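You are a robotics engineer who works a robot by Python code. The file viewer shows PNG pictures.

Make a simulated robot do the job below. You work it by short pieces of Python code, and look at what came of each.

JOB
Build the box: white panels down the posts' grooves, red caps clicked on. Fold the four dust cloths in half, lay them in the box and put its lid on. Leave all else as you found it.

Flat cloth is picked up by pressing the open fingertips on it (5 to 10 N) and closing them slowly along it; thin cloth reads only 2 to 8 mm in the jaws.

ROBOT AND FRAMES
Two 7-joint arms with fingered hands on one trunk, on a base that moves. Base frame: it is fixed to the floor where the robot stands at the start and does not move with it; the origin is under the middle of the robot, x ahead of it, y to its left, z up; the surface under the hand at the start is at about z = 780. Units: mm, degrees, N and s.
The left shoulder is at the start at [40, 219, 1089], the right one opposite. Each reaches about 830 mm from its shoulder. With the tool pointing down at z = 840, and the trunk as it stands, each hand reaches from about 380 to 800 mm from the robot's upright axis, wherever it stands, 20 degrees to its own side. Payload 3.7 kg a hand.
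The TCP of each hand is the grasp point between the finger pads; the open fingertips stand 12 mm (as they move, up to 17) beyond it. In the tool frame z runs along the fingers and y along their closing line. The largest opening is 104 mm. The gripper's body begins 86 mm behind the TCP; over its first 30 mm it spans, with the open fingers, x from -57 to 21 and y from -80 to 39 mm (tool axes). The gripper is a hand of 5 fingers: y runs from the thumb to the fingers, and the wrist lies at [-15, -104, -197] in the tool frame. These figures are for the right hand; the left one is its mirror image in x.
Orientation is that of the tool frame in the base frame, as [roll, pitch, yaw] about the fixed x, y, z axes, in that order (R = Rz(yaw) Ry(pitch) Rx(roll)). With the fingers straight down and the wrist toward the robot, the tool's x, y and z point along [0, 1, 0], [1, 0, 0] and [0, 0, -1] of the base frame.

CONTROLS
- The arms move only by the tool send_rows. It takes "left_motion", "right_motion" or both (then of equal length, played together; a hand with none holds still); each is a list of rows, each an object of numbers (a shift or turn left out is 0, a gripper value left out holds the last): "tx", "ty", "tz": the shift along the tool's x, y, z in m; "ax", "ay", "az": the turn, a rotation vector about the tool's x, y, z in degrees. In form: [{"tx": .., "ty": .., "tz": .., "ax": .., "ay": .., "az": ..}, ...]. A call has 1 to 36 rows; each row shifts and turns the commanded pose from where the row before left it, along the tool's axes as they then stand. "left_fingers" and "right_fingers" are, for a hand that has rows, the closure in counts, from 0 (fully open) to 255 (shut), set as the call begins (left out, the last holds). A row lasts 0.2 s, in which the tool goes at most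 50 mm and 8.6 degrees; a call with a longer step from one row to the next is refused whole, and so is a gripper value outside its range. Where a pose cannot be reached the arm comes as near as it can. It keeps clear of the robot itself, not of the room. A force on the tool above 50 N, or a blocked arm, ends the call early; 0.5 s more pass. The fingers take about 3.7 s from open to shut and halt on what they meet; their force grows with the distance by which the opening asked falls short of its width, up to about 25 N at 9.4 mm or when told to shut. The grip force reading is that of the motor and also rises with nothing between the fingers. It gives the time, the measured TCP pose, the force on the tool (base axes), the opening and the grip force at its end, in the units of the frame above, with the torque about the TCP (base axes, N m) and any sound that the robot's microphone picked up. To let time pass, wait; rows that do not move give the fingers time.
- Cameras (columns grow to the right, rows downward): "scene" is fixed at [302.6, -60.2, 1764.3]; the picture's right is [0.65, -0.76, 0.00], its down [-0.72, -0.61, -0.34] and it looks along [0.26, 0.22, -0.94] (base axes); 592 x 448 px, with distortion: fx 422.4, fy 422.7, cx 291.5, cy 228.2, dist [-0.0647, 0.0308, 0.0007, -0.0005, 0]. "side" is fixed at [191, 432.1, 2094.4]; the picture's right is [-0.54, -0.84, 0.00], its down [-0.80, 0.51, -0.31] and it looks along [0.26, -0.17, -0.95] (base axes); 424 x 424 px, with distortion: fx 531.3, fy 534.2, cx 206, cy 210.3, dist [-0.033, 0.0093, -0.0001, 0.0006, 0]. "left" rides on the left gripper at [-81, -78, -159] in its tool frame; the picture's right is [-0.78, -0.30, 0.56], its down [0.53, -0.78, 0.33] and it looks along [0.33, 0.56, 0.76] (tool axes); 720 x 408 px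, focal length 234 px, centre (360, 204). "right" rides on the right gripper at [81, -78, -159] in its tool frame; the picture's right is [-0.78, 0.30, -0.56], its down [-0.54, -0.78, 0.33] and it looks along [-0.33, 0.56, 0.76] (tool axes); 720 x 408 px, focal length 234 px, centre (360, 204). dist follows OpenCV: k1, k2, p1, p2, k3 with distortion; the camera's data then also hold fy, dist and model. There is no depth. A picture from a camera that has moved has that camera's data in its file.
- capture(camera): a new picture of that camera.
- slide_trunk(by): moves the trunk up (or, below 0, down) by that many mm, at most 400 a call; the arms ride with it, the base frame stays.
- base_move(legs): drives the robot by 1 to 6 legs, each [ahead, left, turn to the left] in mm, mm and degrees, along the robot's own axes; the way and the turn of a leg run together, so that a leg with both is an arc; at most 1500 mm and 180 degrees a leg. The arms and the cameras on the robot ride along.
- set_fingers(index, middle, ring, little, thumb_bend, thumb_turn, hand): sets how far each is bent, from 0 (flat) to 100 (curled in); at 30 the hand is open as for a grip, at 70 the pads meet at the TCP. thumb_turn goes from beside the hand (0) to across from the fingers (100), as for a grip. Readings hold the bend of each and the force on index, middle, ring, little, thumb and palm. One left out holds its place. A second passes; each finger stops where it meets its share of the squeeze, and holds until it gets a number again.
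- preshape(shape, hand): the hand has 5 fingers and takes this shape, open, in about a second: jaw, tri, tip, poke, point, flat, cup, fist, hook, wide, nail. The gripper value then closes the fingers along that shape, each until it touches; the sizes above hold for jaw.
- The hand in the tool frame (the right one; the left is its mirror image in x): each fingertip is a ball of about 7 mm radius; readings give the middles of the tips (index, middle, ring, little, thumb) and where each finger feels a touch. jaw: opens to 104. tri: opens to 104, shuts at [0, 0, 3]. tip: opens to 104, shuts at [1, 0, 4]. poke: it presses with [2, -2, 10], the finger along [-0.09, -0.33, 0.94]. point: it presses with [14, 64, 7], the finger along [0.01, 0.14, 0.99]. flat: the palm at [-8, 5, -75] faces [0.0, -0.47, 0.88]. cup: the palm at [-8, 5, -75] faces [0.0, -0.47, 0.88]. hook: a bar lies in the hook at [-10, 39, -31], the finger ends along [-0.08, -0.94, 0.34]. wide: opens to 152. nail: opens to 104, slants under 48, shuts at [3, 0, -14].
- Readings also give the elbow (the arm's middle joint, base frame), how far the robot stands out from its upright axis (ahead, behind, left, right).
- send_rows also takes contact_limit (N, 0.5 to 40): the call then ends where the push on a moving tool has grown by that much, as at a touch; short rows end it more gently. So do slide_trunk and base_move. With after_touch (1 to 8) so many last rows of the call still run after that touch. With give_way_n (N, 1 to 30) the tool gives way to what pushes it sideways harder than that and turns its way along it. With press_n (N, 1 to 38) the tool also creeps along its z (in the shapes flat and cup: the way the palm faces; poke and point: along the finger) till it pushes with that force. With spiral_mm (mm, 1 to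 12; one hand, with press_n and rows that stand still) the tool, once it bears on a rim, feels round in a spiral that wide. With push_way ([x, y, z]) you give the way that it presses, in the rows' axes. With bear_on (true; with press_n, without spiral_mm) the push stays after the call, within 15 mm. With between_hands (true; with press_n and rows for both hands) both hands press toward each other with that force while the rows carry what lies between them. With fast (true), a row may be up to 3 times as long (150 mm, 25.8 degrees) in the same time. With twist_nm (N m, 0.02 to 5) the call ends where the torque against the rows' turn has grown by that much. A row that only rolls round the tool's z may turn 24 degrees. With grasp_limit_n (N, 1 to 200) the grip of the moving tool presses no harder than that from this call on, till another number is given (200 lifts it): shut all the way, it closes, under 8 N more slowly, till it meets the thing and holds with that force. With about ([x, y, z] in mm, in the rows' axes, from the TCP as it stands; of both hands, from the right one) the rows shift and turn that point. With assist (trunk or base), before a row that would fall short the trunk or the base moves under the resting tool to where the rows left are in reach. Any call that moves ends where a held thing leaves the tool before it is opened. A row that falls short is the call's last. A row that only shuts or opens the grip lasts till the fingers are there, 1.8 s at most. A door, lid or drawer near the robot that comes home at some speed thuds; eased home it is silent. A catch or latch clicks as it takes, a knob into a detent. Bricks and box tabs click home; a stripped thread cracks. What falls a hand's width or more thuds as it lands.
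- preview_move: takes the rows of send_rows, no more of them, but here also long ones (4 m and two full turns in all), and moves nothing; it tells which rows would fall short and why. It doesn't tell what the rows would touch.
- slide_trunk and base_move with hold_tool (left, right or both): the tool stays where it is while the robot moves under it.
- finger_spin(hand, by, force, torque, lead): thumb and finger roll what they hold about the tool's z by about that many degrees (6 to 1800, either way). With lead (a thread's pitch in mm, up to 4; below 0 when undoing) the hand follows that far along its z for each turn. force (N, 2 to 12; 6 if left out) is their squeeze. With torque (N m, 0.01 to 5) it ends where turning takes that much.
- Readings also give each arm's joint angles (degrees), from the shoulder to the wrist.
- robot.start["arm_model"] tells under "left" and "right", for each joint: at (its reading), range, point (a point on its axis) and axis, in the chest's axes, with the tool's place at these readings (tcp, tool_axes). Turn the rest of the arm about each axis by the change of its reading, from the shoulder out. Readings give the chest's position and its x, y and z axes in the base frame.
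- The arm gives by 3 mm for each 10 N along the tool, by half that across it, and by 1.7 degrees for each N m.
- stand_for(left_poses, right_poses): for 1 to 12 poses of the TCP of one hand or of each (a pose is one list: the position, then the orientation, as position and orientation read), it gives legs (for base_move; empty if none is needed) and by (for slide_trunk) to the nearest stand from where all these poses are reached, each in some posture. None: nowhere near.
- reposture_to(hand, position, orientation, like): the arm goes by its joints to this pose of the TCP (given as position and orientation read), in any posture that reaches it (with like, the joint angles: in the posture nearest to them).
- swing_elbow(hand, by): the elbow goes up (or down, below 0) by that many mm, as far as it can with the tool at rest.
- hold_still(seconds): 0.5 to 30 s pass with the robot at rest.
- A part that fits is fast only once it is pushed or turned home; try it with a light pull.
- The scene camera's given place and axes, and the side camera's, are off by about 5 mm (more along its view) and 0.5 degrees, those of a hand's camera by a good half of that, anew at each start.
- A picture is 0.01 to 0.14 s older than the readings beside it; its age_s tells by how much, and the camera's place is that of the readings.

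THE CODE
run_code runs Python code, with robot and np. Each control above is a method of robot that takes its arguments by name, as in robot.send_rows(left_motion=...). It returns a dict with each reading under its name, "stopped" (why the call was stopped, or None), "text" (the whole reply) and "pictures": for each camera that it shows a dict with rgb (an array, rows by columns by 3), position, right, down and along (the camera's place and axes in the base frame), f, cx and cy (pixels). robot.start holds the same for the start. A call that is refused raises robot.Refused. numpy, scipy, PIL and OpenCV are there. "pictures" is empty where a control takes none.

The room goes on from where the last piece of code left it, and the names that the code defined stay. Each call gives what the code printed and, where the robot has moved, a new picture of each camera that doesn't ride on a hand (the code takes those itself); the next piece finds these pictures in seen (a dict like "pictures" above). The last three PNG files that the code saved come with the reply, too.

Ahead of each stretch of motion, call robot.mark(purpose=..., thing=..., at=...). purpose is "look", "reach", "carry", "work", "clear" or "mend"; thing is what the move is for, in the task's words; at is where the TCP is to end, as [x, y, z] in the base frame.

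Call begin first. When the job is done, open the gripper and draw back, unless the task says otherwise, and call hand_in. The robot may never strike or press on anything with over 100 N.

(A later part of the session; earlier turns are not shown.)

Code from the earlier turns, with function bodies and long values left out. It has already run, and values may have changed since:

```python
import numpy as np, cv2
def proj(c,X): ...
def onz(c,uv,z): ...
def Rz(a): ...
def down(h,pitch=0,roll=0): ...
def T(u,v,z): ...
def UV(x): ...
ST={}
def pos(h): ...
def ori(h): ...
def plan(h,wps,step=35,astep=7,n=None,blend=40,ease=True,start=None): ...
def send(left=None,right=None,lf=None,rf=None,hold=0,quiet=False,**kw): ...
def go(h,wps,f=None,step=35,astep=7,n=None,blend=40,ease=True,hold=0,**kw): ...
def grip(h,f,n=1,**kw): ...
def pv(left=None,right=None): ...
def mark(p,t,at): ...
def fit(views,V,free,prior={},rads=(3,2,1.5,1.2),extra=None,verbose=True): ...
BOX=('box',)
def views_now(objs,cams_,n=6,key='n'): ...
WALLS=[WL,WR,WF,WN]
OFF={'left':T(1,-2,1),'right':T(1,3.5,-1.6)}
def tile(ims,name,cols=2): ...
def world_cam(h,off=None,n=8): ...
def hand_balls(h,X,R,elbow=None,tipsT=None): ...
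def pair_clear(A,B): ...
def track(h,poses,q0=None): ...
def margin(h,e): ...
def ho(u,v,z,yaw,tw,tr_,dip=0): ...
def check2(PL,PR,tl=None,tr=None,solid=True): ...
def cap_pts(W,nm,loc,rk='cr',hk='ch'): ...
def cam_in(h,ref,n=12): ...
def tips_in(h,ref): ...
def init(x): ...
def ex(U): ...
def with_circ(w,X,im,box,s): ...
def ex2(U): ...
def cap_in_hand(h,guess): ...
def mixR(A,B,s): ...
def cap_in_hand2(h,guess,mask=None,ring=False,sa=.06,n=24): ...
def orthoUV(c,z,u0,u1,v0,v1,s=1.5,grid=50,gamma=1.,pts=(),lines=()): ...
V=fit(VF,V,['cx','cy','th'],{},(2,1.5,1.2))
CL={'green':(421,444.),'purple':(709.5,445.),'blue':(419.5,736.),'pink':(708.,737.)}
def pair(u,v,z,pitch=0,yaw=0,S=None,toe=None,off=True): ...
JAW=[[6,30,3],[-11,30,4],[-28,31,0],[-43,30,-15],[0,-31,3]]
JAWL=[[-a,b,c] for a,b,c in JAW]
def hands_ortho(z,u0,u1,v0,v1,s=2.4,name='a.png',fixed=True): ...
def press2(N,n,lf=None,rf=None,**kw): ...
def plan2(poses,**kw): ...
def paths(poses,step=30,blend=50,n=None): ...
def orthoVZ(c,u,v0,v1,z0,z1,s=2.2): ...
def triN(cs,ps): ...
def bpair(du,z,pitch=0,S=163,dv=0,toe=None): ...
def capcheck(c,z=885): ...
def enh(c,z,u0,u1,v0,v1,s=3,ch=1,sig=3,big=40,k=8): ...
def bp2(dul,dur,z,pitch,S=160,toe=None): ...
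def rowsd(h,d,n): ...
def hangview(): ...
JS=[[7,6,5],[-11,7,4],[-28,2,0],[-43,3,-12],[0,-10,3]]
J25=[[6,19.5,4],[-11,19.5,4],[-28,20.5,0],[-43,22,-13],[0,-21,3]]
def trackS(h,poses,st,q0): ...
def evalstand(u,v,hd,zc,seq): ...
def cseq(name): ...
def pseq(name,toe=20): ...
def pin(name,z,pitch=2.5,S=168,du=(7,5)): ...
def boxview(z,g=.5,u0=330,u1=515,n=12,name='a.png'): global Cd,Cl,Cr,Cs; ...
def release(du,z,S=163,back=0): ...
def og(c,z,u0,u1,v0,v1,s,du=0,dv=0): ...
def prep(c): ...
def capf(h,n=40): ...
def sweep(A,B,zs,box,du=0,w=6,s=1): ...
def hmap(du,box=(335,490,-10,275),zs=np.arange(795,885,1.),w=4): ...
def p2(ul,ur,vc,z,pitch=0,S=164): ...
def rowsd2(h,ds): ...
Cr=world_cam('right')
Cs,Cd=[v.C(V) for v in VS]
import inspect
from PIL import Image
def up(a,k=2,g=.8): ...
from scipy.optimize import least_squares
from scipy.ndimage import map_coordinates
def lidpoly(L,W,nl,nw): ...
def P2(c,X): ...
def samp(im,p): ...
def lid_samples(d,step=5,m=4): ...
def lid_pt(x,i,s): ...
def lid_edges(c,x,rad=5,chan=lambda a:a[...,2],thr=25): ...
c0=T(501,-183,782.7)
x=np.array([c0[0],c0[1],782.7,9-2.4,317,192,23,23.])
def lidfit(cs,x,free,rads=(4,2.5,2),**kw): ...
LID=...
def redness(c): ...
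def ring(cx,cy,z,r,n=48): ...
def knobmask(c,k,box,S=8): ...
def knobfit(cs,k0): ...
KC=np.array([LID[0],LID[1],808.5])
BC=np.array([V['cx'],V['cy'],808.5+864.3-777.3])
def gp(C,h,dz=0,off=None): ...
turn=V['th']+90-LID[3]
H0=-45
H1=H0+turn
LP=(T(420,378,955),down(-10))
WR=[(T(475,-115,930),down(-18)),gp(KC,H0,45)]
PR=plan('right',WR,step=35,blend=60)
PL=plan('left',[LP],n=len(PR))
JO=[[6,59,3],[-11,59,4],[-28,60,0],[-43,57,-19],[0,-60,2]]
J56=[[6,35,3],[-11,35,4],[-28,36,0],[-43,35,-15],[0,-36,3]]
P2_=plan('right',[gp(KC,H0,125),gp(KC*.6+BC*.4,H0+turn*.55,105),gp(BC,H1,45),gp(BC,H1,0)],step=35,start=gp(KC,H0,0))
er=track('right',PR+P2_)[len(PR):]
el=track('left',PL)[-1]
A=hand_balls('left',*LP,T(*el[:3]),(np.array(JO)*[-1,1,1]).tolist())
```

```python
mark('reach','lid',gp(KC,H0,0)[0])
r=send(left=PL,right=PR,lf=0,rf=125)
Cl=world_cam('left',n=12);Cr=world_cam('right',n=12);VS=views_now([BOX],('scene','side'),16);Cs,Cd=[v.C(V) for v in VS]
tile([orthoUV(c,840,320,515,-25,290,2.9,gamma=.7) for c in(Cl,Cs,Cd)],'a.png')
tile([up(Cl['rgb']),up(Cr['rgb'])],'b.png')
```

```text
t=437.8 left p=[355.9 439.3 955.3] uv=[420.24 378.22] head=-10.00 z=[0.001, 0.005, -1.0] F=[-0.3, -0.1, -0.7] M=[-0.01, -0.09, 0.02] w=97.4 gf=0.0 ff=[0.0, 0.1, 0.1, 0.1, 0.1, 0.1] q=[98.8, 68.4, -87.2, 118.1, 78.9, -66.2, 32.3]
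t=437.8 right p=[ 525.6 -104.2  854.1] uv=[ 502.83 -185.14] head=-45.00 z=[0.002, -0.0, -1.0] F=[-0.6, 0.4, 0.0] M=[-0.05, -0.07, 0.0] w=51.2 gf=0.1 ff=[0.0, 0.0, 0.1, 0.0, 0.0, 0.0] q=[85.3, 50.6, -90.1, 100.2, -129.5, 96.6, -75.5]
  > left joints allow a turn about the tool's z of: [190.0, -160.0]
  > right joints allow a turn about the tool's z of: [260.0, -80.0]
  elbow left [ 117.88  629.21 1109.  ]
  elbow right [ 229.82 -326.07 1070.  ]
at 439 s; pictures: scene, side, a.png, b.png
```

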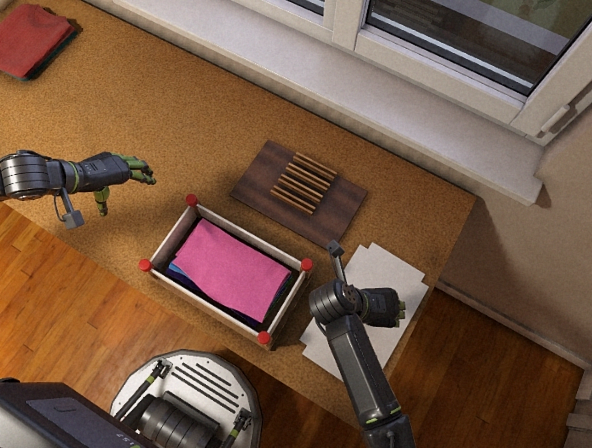

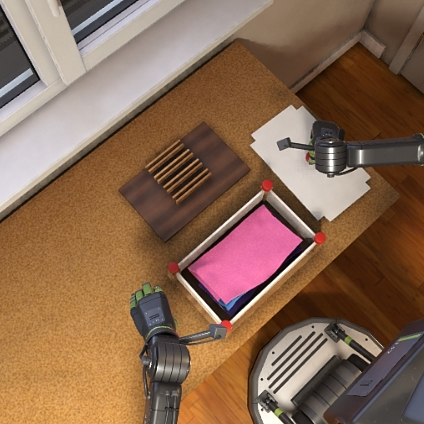

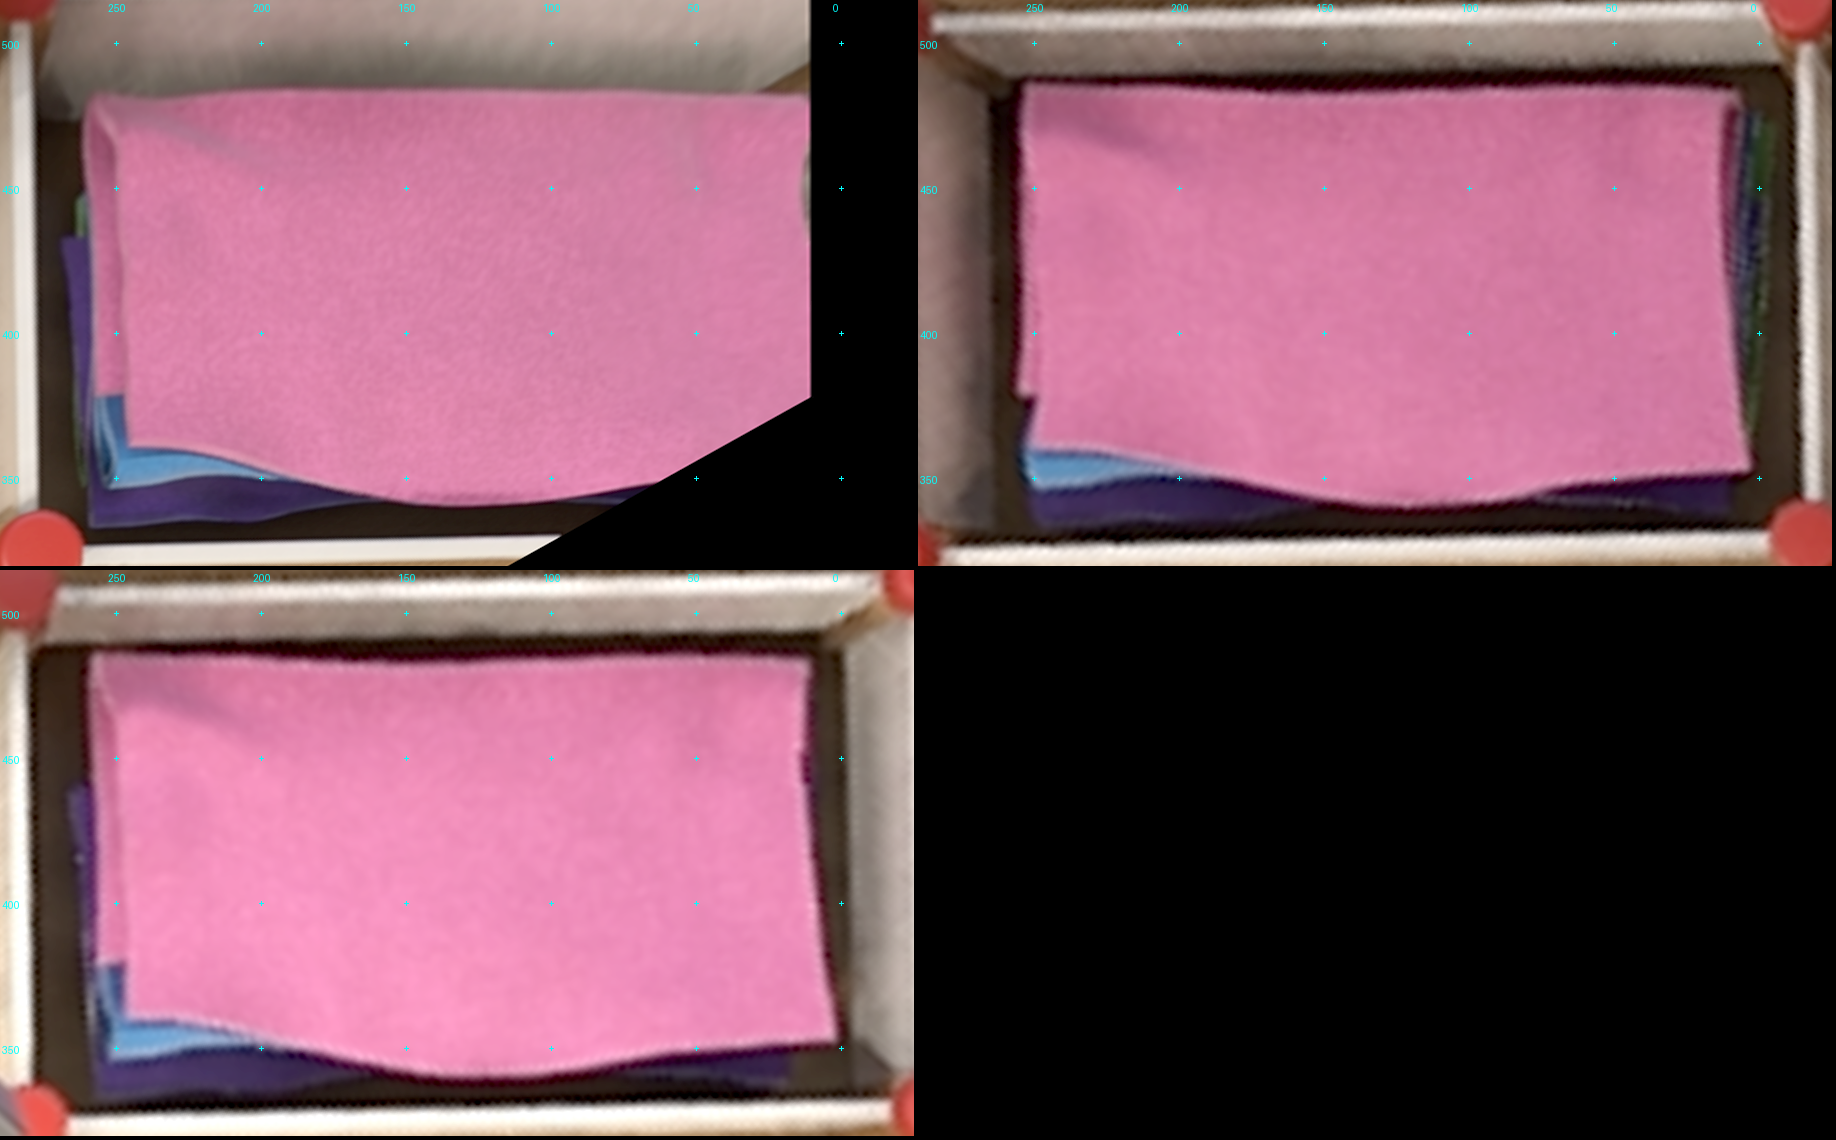

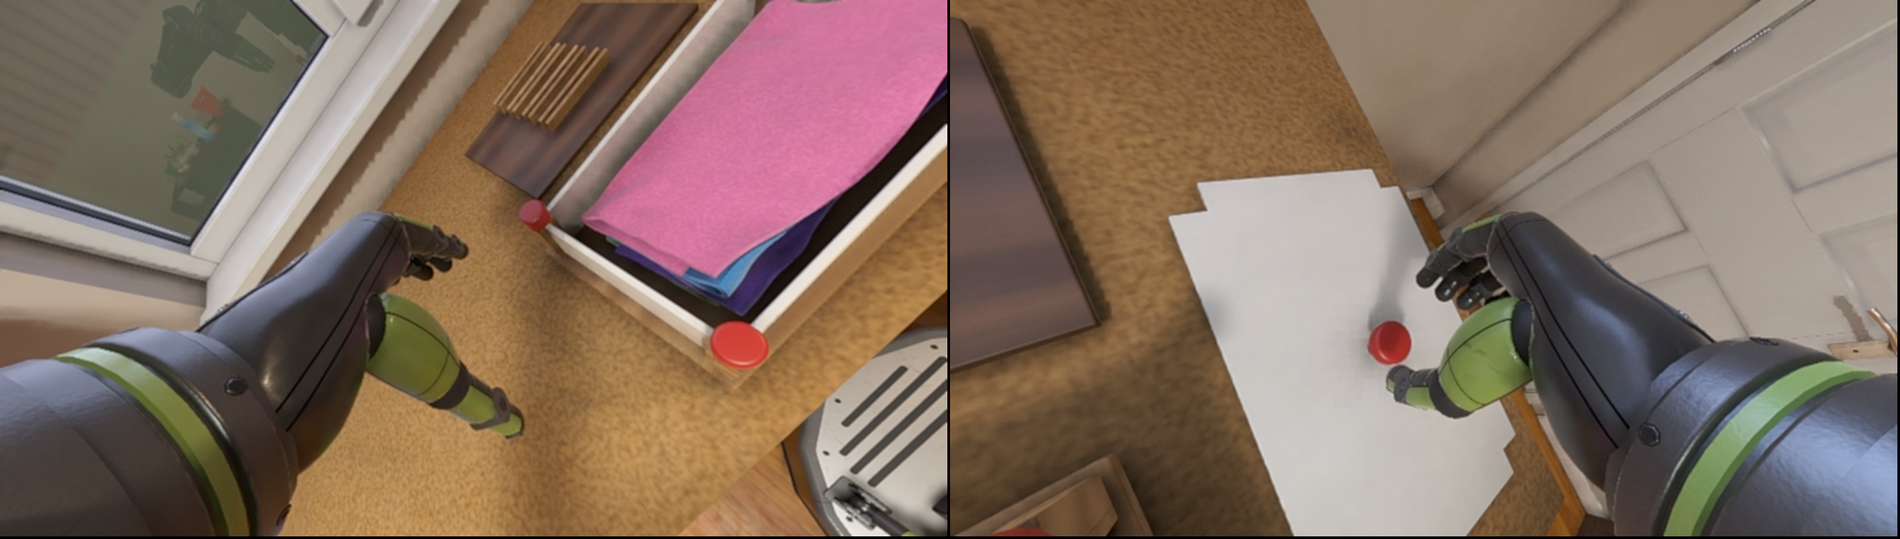

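```python
import os,glob,types
print([ (os.path.basename(f)) for f in sorted(glob.glob('/workdir/runs/start0/*'),key=os.path.getmtime)][-30:], len(glob.glob('/workdir/runs/start0/*')))
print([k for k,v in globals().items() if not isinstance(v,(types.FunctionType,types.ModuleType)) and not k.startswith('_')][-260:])
```

```text
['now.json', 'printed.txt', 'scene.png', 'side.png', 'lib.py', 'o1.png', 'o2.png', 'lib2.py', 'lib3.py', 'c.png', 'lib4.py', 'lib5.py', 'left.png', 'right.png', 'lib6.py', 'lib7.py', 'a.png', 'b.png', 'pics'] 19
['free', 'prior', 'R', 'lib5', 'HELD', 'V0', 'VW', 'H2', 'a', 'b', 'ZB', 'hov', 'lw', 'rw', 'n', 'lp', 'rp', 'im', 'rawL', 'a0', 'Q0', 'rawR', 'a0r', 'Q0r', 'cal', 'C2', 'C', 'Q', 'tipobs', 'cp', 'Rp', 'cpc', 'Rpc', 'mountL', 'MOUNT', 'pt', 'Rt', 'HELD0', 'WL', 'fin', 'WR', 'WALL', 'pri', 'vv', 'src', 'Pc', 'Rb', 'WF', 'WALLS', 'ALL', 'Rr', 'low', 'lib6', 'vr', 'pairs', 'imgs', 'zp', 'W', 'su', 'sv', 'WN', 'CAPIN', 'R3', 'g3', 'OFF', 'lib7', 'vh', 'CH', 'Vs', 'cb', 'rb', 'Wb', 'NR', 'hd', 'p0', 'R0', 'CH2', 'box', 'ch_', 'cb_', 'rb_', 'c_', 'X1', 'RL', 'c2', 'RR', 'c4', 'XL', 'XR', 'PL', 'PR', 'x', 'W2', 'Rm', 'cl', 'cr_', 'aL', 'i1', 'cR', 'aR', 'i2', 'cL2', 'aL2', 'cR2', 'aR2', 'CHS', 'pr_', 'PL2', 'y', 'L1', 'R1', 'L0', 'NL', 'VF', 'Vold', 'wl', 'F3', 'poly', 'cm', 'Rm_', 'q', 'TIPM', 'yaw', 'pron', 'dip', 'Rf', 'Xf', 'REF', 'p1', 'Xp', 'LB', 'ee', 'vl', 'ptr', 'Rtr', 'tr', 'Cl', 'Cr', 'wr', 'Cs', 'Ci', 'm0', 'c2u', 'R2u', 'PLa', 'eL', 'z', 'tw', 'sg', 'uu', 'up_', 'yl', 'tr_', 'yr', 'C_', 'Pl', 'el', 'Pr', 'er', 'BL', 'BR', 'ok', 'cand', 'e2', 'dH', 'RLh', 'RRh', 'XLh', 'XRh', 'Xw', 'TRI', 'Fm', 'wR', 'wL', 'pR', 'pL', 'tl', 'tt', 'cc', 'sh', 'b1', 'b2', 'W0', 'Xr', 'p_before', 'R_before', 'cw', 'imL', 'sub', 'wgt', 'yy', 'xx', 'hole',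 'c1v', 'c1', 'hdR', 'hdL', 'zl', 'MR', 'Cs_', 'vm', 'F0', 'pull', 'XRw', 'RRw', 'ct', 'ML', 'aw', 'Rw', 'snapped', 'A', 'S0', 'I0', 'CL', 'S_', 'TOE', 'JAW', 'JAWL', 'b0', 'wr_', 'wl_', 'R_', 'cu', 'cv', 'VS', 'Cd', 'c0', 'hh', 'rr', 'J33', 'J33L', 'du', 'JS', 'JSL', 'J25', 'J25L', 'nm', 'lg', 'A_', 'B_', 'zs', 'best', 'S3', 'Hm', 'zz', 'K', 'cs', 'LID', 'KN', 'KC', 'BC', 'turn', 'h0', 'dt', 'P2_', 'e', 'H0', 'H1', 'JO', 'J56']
at 439 s; pictures: none, as the robot has not moved
```

```python
print(os.listdir('/workdir/runs/start0/pics')[-20:],len(os.listdir('/workdir/runs/start0/pics')))
print(CL)
st=robot.start['pictures']
c=dict(Cs);c['rgb']=np.asarray(st['scene']['rgb'],float)
c2=dict(Cd);c2['rgb']=np.asarray(st['side']['rgb'],float)
tile([orthoUV(c,790,280,700,280,900,1.5),orthoUV(c2,790,280,700,280,900,1.5)],'a.png')
# enlarged right end in the scene camera and left end in the left camera
VS=views_now([BOX],('scene','side'),40);Cs,Cd=[v.C(V) for v in VS]
tile([orthoUV(Cs,838,335,495,-20,60,6,gamma=.5,grid=20),orthoUV(Cl,838,335,495,200,280,6,gamma=.8,grid=20)],'b.png')
```

```text
['1083_left.png', '1233_right.json', '2222_scene.png', '1060_left.json', '749_side.json', '4500_right.json', '1159_left.png', '1856_left.png', '3089_left.json', '2487_right.png', '1492_left.json', '1979_right.png', '3311_right.json', '588_left.json', '3764_right.json', '928_side.png', '2099_right.json', '4677_right.json', '1345_left.json', '4606_scene.json'] 9434
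{'green': (421, 444.0), 'purple': (709.5, 453.0), 'blue': (419.5, 734.0), 'pink': (708.0, 737.0)}
Traceback (most recent call last):
  File "code254", line 6, in <module>
    tile([orthoUV(c,790,280,700,280,900,1.5),orthoUV(c2,790,280,700,280,900,1.5)],'a.png')
          ~~~~~~~^^^^^^^^^^^^^^^^^^^^^^^^^^^
  File "code155", line 11, in orthoUV
    im=Image.fromarray(im); d=ImageDraw.Draw(im)
TypeError: Cannot handle this data type: (1, 1, 3), <f8
at 439 s; pictures: none, as the robot has not moved
```

```python
c=dict(Cs);c['rgb']=np.asarray(st['scene']['rgb'])
c2=dict(Cd);c2['rgb']=np.asarray(st['side']['rgb'])
tile([orthoUV(c,781,550,870,580,900,3),orthoUV(c2,781,550,870,580,900,3)],'a.png')
VS=views_now([BOX],('scene','side'),30);Cs,Cd=[v.C(V) for v in VS]
tile([orthoUV(Cs,838,335,495,-20,60,6,gamma=.5,grid=20),orthoUV(Cl,838,335,495,200,280,6,gamma=.8,grid=20)],'b.png')
```

```text
at 443 s; pictures: a.png, b.png
```

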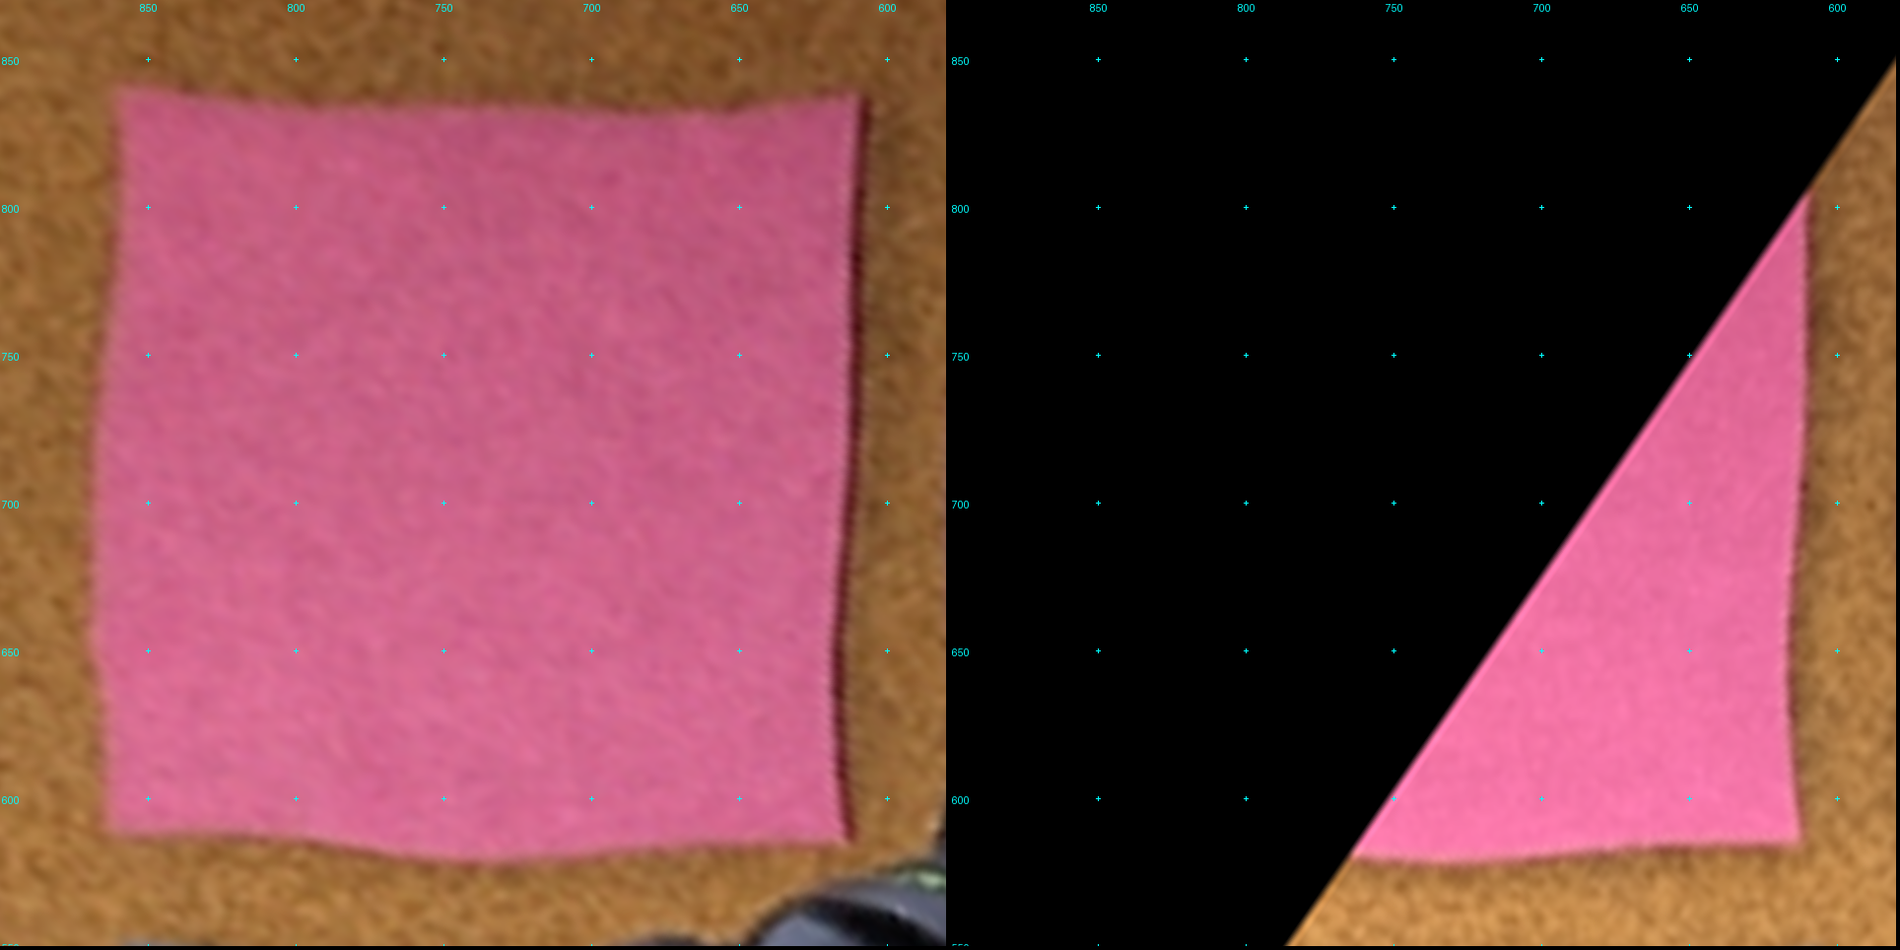

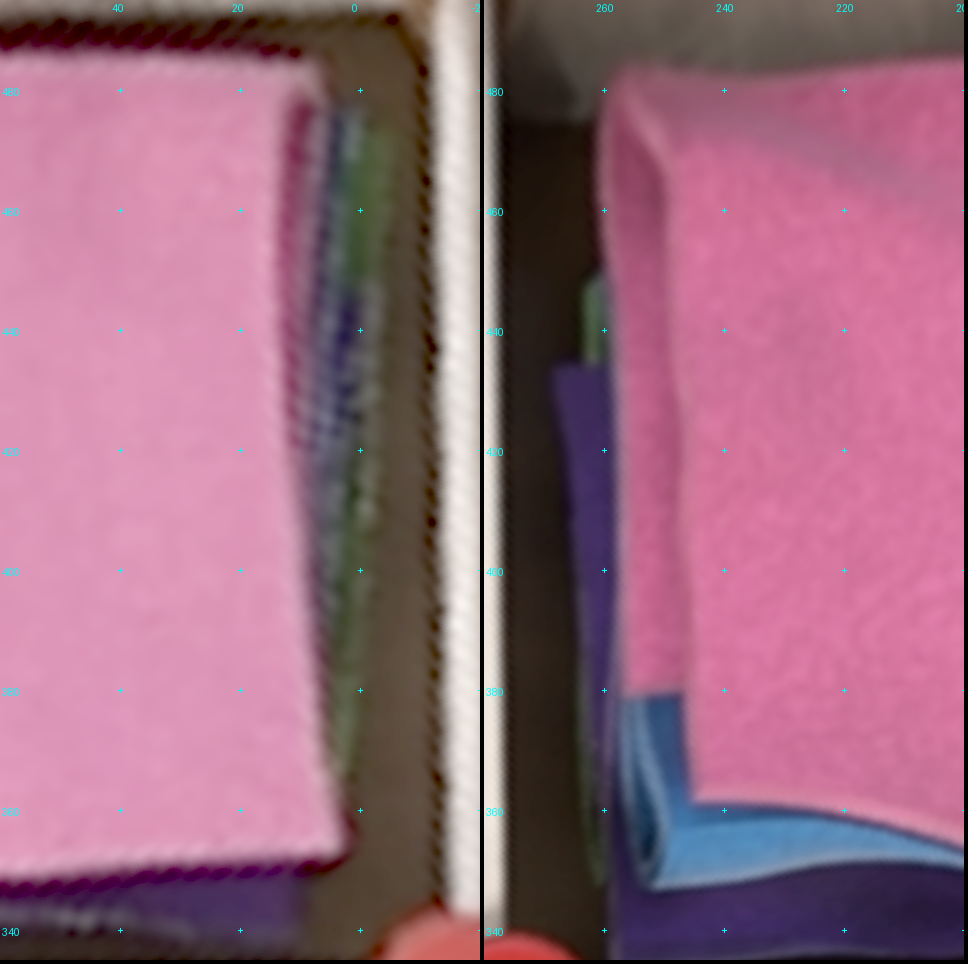

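```python
import json
fs=sorted(glob.glob('/workdir/runs/start0/pics/*.json'),key=lambda f:int(os.path.basename(f).split('_')[0]))
print(open(fs[-1]).read()[:600])
last={}
for f in fs[-700:]:
    nm=os.path.basename(f)[:-5];k,cam=nm.split('_')
    if cam in('left','right'):
        j=json.load(open(f));p=tuple(np.round(j['position']).astype(int))
        if last.get(cam)!=p: print(nm,UV(np.array(j['position'])).round(),p[2]);last[cam]=p
```

```text
{"position": [191.0, 432.1, 2094.4], "right": [-0.5396, -0.8419, 0.0], "down": [-0.801, 0.5133, -0.3081], "along": [0.2594, -0.1662, -0.9514], "f": 531.3, "cx": 206.0, "cy": 210.3, "fy": 534.2, "dist": [-0.033, 0.0093, -0.0001, 0.0006, 0], "model": "radial", "age_s": 0.088}
4127_right [604. 701. 953.] 953
4144_left [ 596.  775. 1018.] 1018
4145_left [ 596.  775. 1018.] 1018
4149_left [ 597.  775. 1017.] 1017
4150_left [ 597.  775. 1017.] 1017
4152_right [ 597.  699. 1022.] 1022
4241_left [517. 783. 950.] 950
4249_right [518. 713. 955.] 955
4271_left [452. 783. 951.] 951
4279_right [436. 712. 954.] 954
4302_left [554. 761. 987.] 987
4310_right [548. 686. 989.] 989
4334_left [553. 763. 949.] 949
4342_right [550. 690. 955.] 955
4364_left [ 554.  760. 1003.] 1003
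4372_right [ 551.  693. 1008.] 1008
4382_left [ 325.  760. 1194.] 1194
4390_right [ 323.  693. 1196.] 1196
4400_left [ 280.  173. 1194.] 1194
4404_left [ 280.  173. 1194.] 1194
4408_right [ 280.  105. 1196.] 1196
4432_left [ 328.  162. 1063.] 1063
4433_left [ 328.  162. 1063.] 1063
4444_right [ 327.   97. 1066.] 1066
4530_left [ 344.  165. 1015.] 1015
4542_right [ 345.   99. 1018.] 1018
4581_left [ 324.  169. 1088.] 1088
4593_right [ 325.   95. 1090.] 1090
4715_left [ 320.  326. 1114.] 1114
4724_left [ 320.  326. 1113.] 1113
4727_right [ 521.  -74. 1015.] 1015
at 443 s; pictures: none, as the robot has not moved
```

```python
def ld(n): return np.array(Image.open('/workdir/runs/start0/pics/%s.png'%n).convert('RGB'))
tile([up(ld(n),2,.7) for n in('4382_left','4390_right','4404_left','4408_right','4433_left','4444_right')],'a.png')
```

```text
at 443 s; pictures: a.png
```

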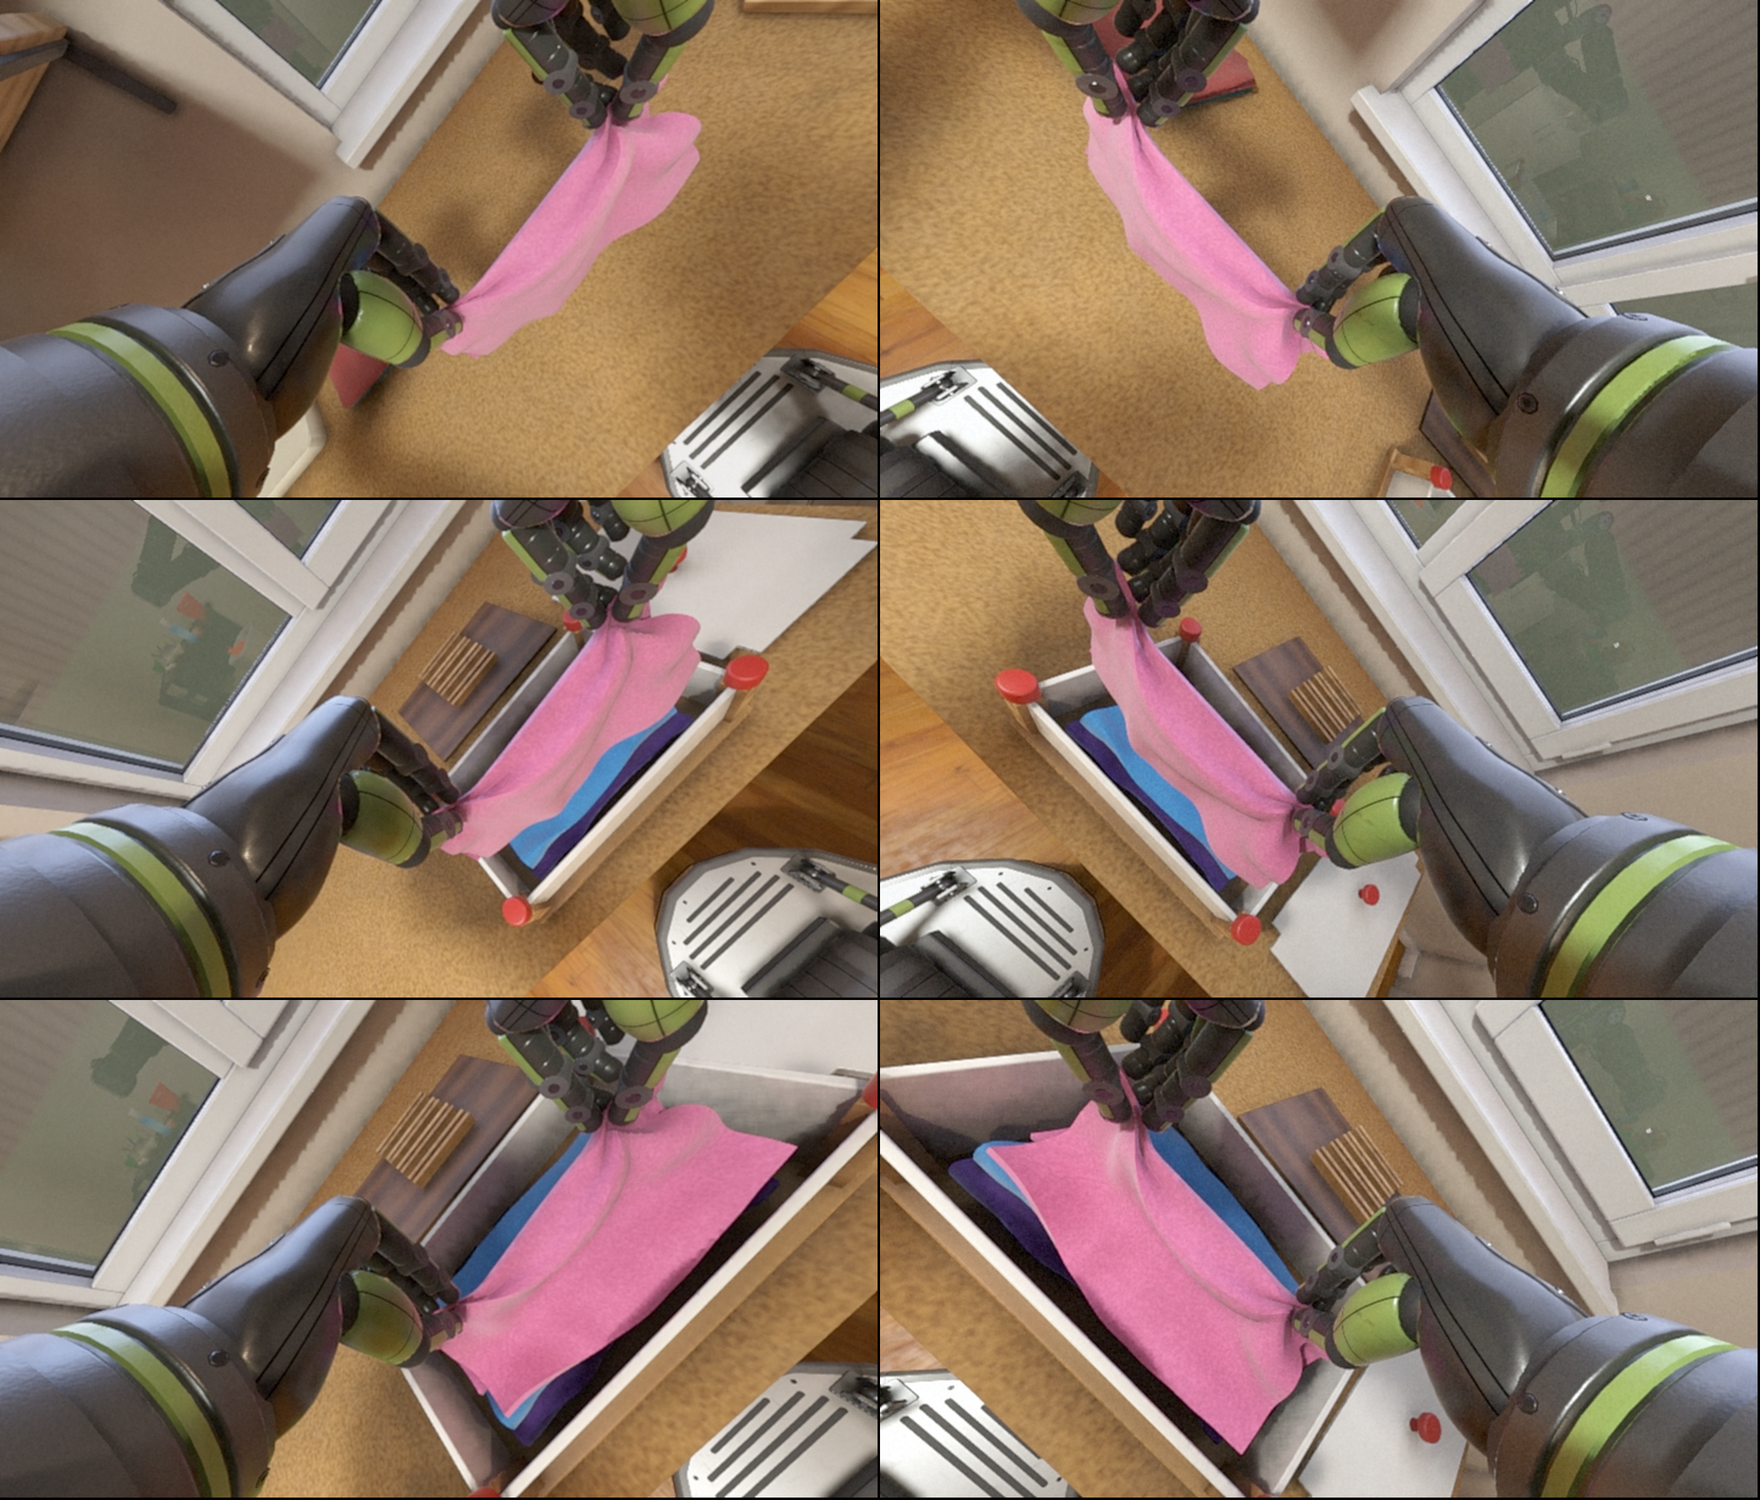

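```python
last={};Lst=[]
for f in fs:
    nm=os.path.basename(f)[:-5];k,cam=nm.split('_')
    if int(k)<2600: continue
    if cam in('left',):
        j=json.load(open(f));p=np.array(j['position']);uv=UV(p)
        if cam not in last or np.linalg.norm(last[cam]-p)>3:
            last[cam]=p
            if uv[1]<330: print(nm,uv.round(),round(p[2]),end=' | ')
```

```text
2692_left [ 451.  169. 1120.] 1120 | 2718_left [ 322.  166. 1030.] 1030 | 2756_left [300. 166. 993.] 993 | 2816_left [ 297.  167. 1082.] 1082 | 2895_left [304. 164. 966.] 966 | 2913_left [291. 164. 967.] 967 | 2943_left [312. 164. 968.] 968 | 2974_left [283. 166. 978.] 978 | 3040_left [ 291.  165. 1015.] 1015 | 3058_left [ 357.  167. 1188.] 1188 | 3088_left [311. 165. 988.] 988 | 3106_left [ 304.  166. 1001.] 1001 | 3136_left [ 360.  166. 1072.] 1072 | 3166_left [ 389.  167. 1090.] 1090 | 3196_left [ 328.  165. 1038.] 1038 | 3226_left [ 303.  166. 1001.] 1001 | 3256_left [ 298.  167. 1084.] 1084 | 3479_left [ 389.  161. 1192.] 1192 | 3509_left [ 329.  167. 1048.] 1048 | 3619_left [ 300.  166. 1013.] 1013 | 3669_left [ 299.  167. 1085.] 1085 | 3816_left [ 389.  169. 1194.] 1194 | 3846_left [ 330.  167. 1052.] 1052 | 3896_left [ 314.  167. 1024.] 1024 | 3946_left [ 302.  168. 1089.] 1089 | 4400_left [ 280.  173. 1194.] 1194 | 4432_left [ 328.  162. 1063.] 1063 | 4530_left [ 344.  165. 1015.] 1015 | 4581_left [ 324.  169. 1088.] 1088 | 4715_left [ 320.  326. 1114.] 1114 |
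at 443 s; pictures: none, as the robot has not moved
```

```python
def ldcam(k,cam,n=8):
    idx=[f for f in fs if int(os.path.basename(f).split('_')[0])>=k and f.endswith(cam+'.json')][:n]
    j=json.load(open(idx[0]));c={kk:np.array(j[kk],float) for kk in('position','right','down','along')};c.update(f=j['f'],cx=j['cx'],cy=j['cy'],name=cam)
    c['rgb']=np.mean([ld(os.path.basename(f)[:-5]) for f in idx],0).astype('uint8');return c
ims=[]
for k,z in((3256,803),(3669,814),(3946,826),(4581,838)):
    for cam in('left','right'): ims.append(orthoUV(ldcam(k,cam),z,325,505,-20,285,2.6,gamma=.5,grid=25))
tile(ims,'a.png')
```

```text
at 443 s; pictures: a.png
```

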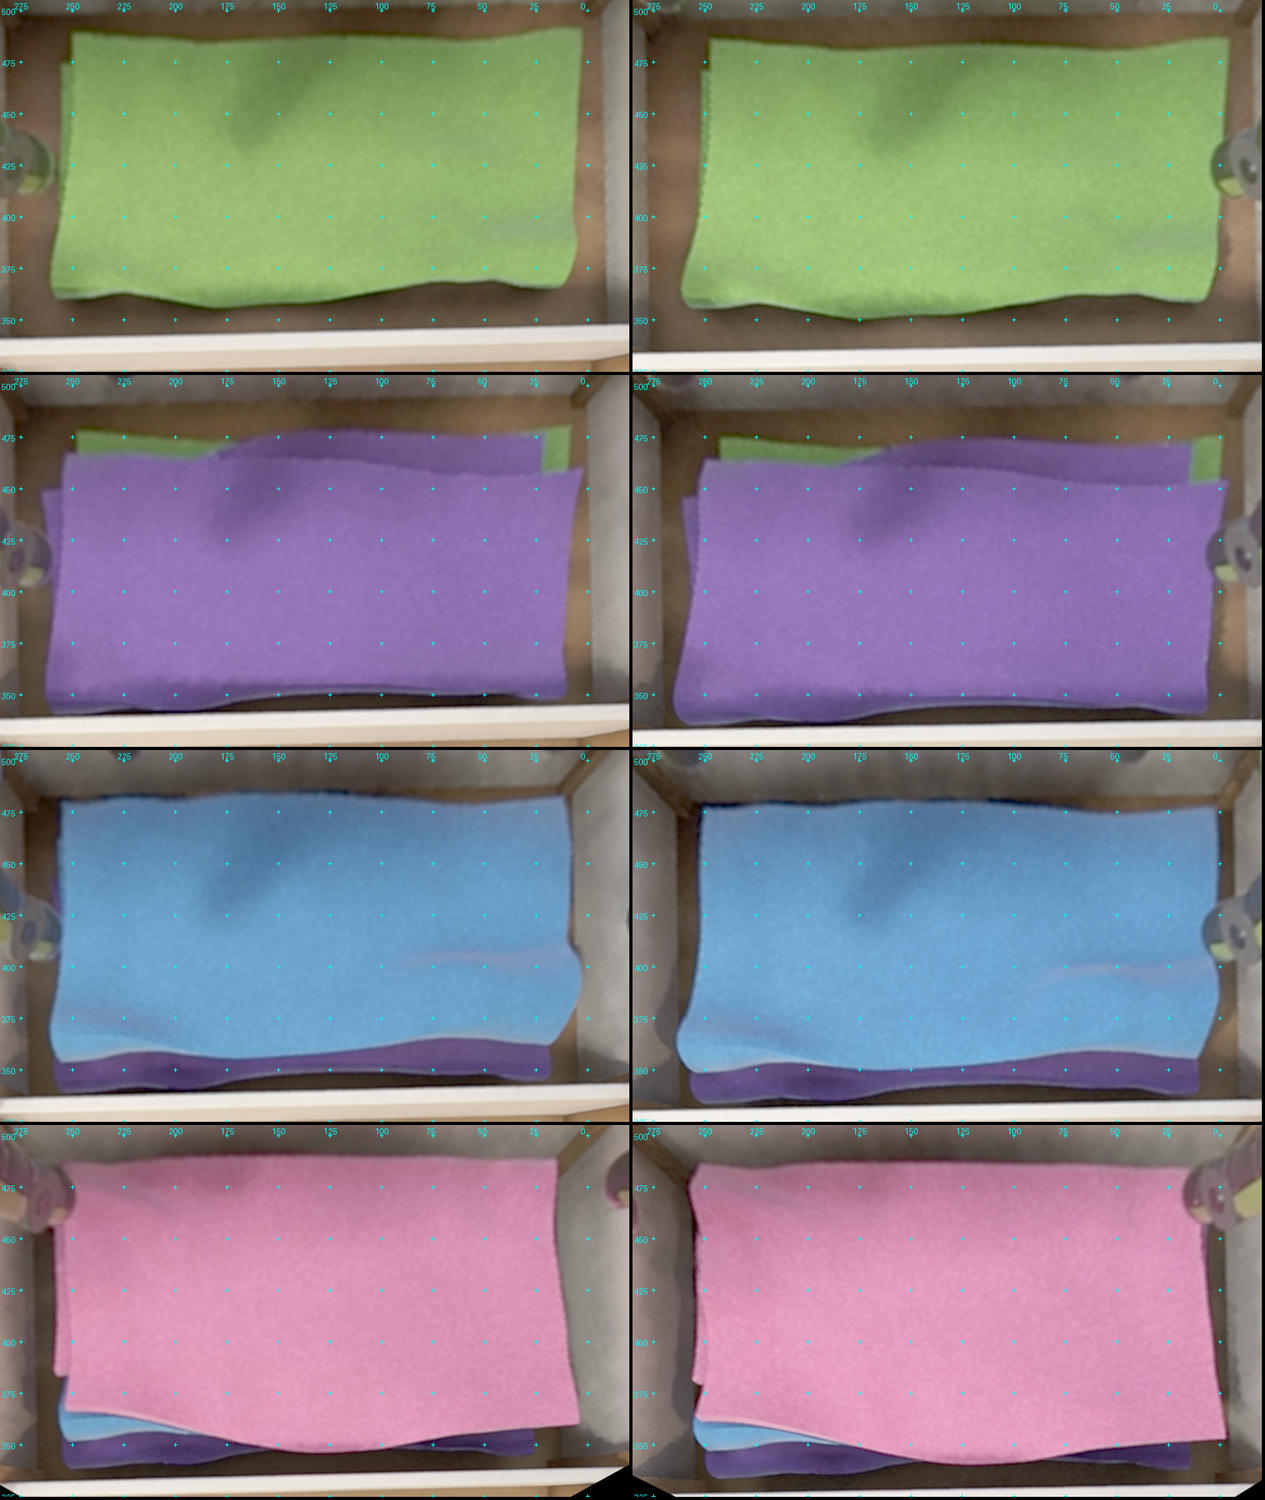

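```python
print('OFF',OFF)
Lr=lidfit([Cr],LID,[0,1,3],rads=(5,3,2))
Lr2=lidfit([Cr],Lr,[0,1,2,3],rads=(3,2))
kn=knobfit([Cr],np.r_[Lr[:2],15.4,799.6,811,7.5])
Lf=lidfit([Cs,Cd],LID,[0,1,3])
print('lid by hand cam - by fixed',(Lr[:4]-LID[:4]).round(2),(Lr2[:4]-LID[:4]).round(2))
VF=views_now([BOX]+WALLS,('scene','side'),8); V2=fit(VF,V,['cx','cy','th'],{},(2,1.5,1.2)); print([(k,round(V2[k]-V[k],2)) for k in('cx','cy','th')])
Cs,Cd=[v.C(V2) for v in VF]
for c in(Cs,Cd,Cl): capcheck(c)
im=np.array(up(Cr['rgb'],3,1));
for P in(ring(*Lr[:2],811,14),ring(*Lr[:2],805,15.4)):
    for p in P2(Cr,P): cv2.circle(im,tuple(np.round((p+.5)*3-.5).astype(int)),1,(0,255,255),-1)
Image.fromarray(im[300:1100,500:1400]).save('a.png')
```

```text
OFF {'left': array([ 0.96, -2.88,  0.3 ]), 'right': array([ 0.02,  3.04, -0.5 ])}
n [138] rms 0.4 uv [ 497.8 -183.2  782.7] [782.7    6.42 316.98 191.63  22.1   21.82]
n [138] rms 0.22 uv [ 498.  -183.5  782.1] [782.05   6.4  316.98 191.63  22.1   21.82]
[ 521.2 -103.2   15.7  801.3  810.7    7.7    0.     0. ] [ 498.66 -183.51    0.  ]
n [152, 168] rms 0.37 uv [ 501.1 -183.2  782.7] [782.7    6.65 316.98 191.63  22.1   21.82]
lid by hand cam - by fixed [-3.15 -0.35  0.   -0.23] [-2.91 -0.61 -0.65 -0.25]
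n [410, 418] rms 0.36
[('cx', -0.08), ('cy', -0.32), ('th', 0.01)]
at 445 s; pictures: a.png
```

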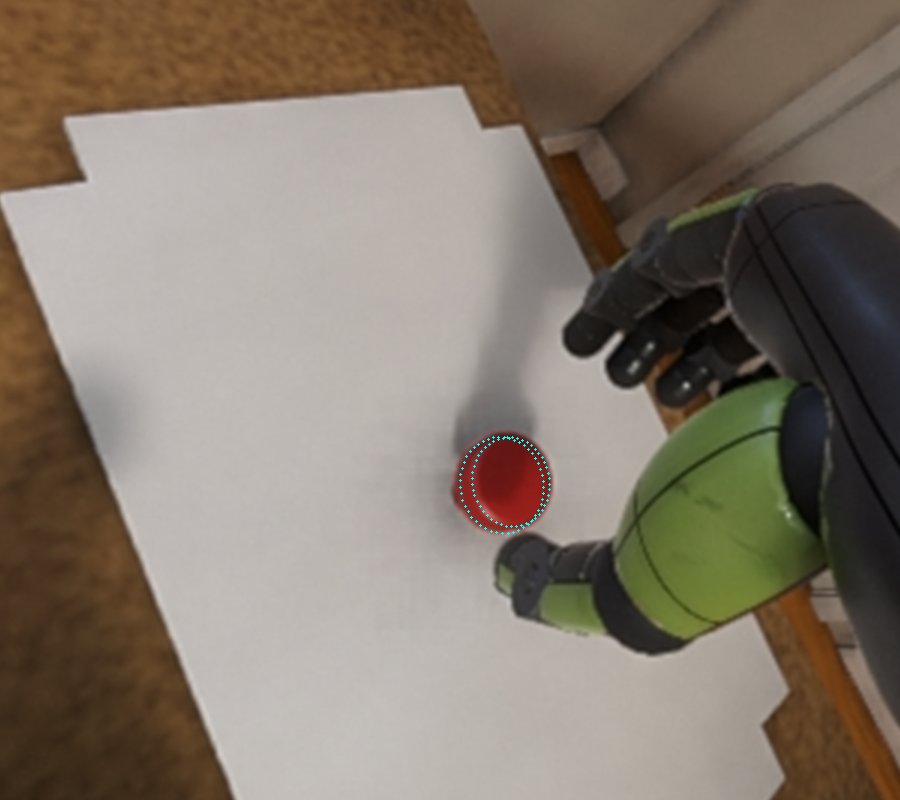

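```python
KC=np.array([521.0,-103.1,808.0])
mark('reach','lid',gp(KC,H0,0)[0])
r=go('right',[gp(KC,H0,0)],f=140,step=14)
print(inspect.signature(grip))
Cr=world_cam('right',n=6)
Lr=lidfit([Cr],Lr,[0,1,3],rads=(3,2))
Rr=ori('right');print('knob in tool',(Rr.T@(np.r_[Lr[:2],805.5]-pos('right')-OFF['right'])).round(1),ST['right_fingertips'])
up(Cr['rgb'],2,1).save('a.png')
```

```text
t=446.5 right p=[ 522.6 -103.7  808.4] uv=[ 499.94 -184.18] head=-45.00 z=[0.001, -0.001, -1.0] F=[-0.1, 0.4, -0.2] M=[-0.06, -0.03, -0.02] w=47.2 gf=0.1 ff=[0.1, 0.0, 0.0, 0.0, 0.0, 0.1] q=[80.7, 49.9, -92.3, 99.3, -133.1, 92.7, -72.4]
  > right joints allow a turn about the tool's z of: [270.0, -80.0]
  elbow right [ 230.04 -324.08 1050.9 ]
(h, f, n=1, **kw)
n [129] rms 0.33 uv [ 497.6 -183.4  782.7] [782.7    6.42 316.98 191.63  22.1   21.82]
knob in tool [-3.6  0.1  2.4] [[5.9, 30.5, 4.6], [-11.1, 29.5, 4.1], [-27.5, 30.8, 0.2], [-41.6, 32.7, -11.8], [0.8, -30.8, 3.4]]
at 447 s; pictures: scene, side, a.png
```

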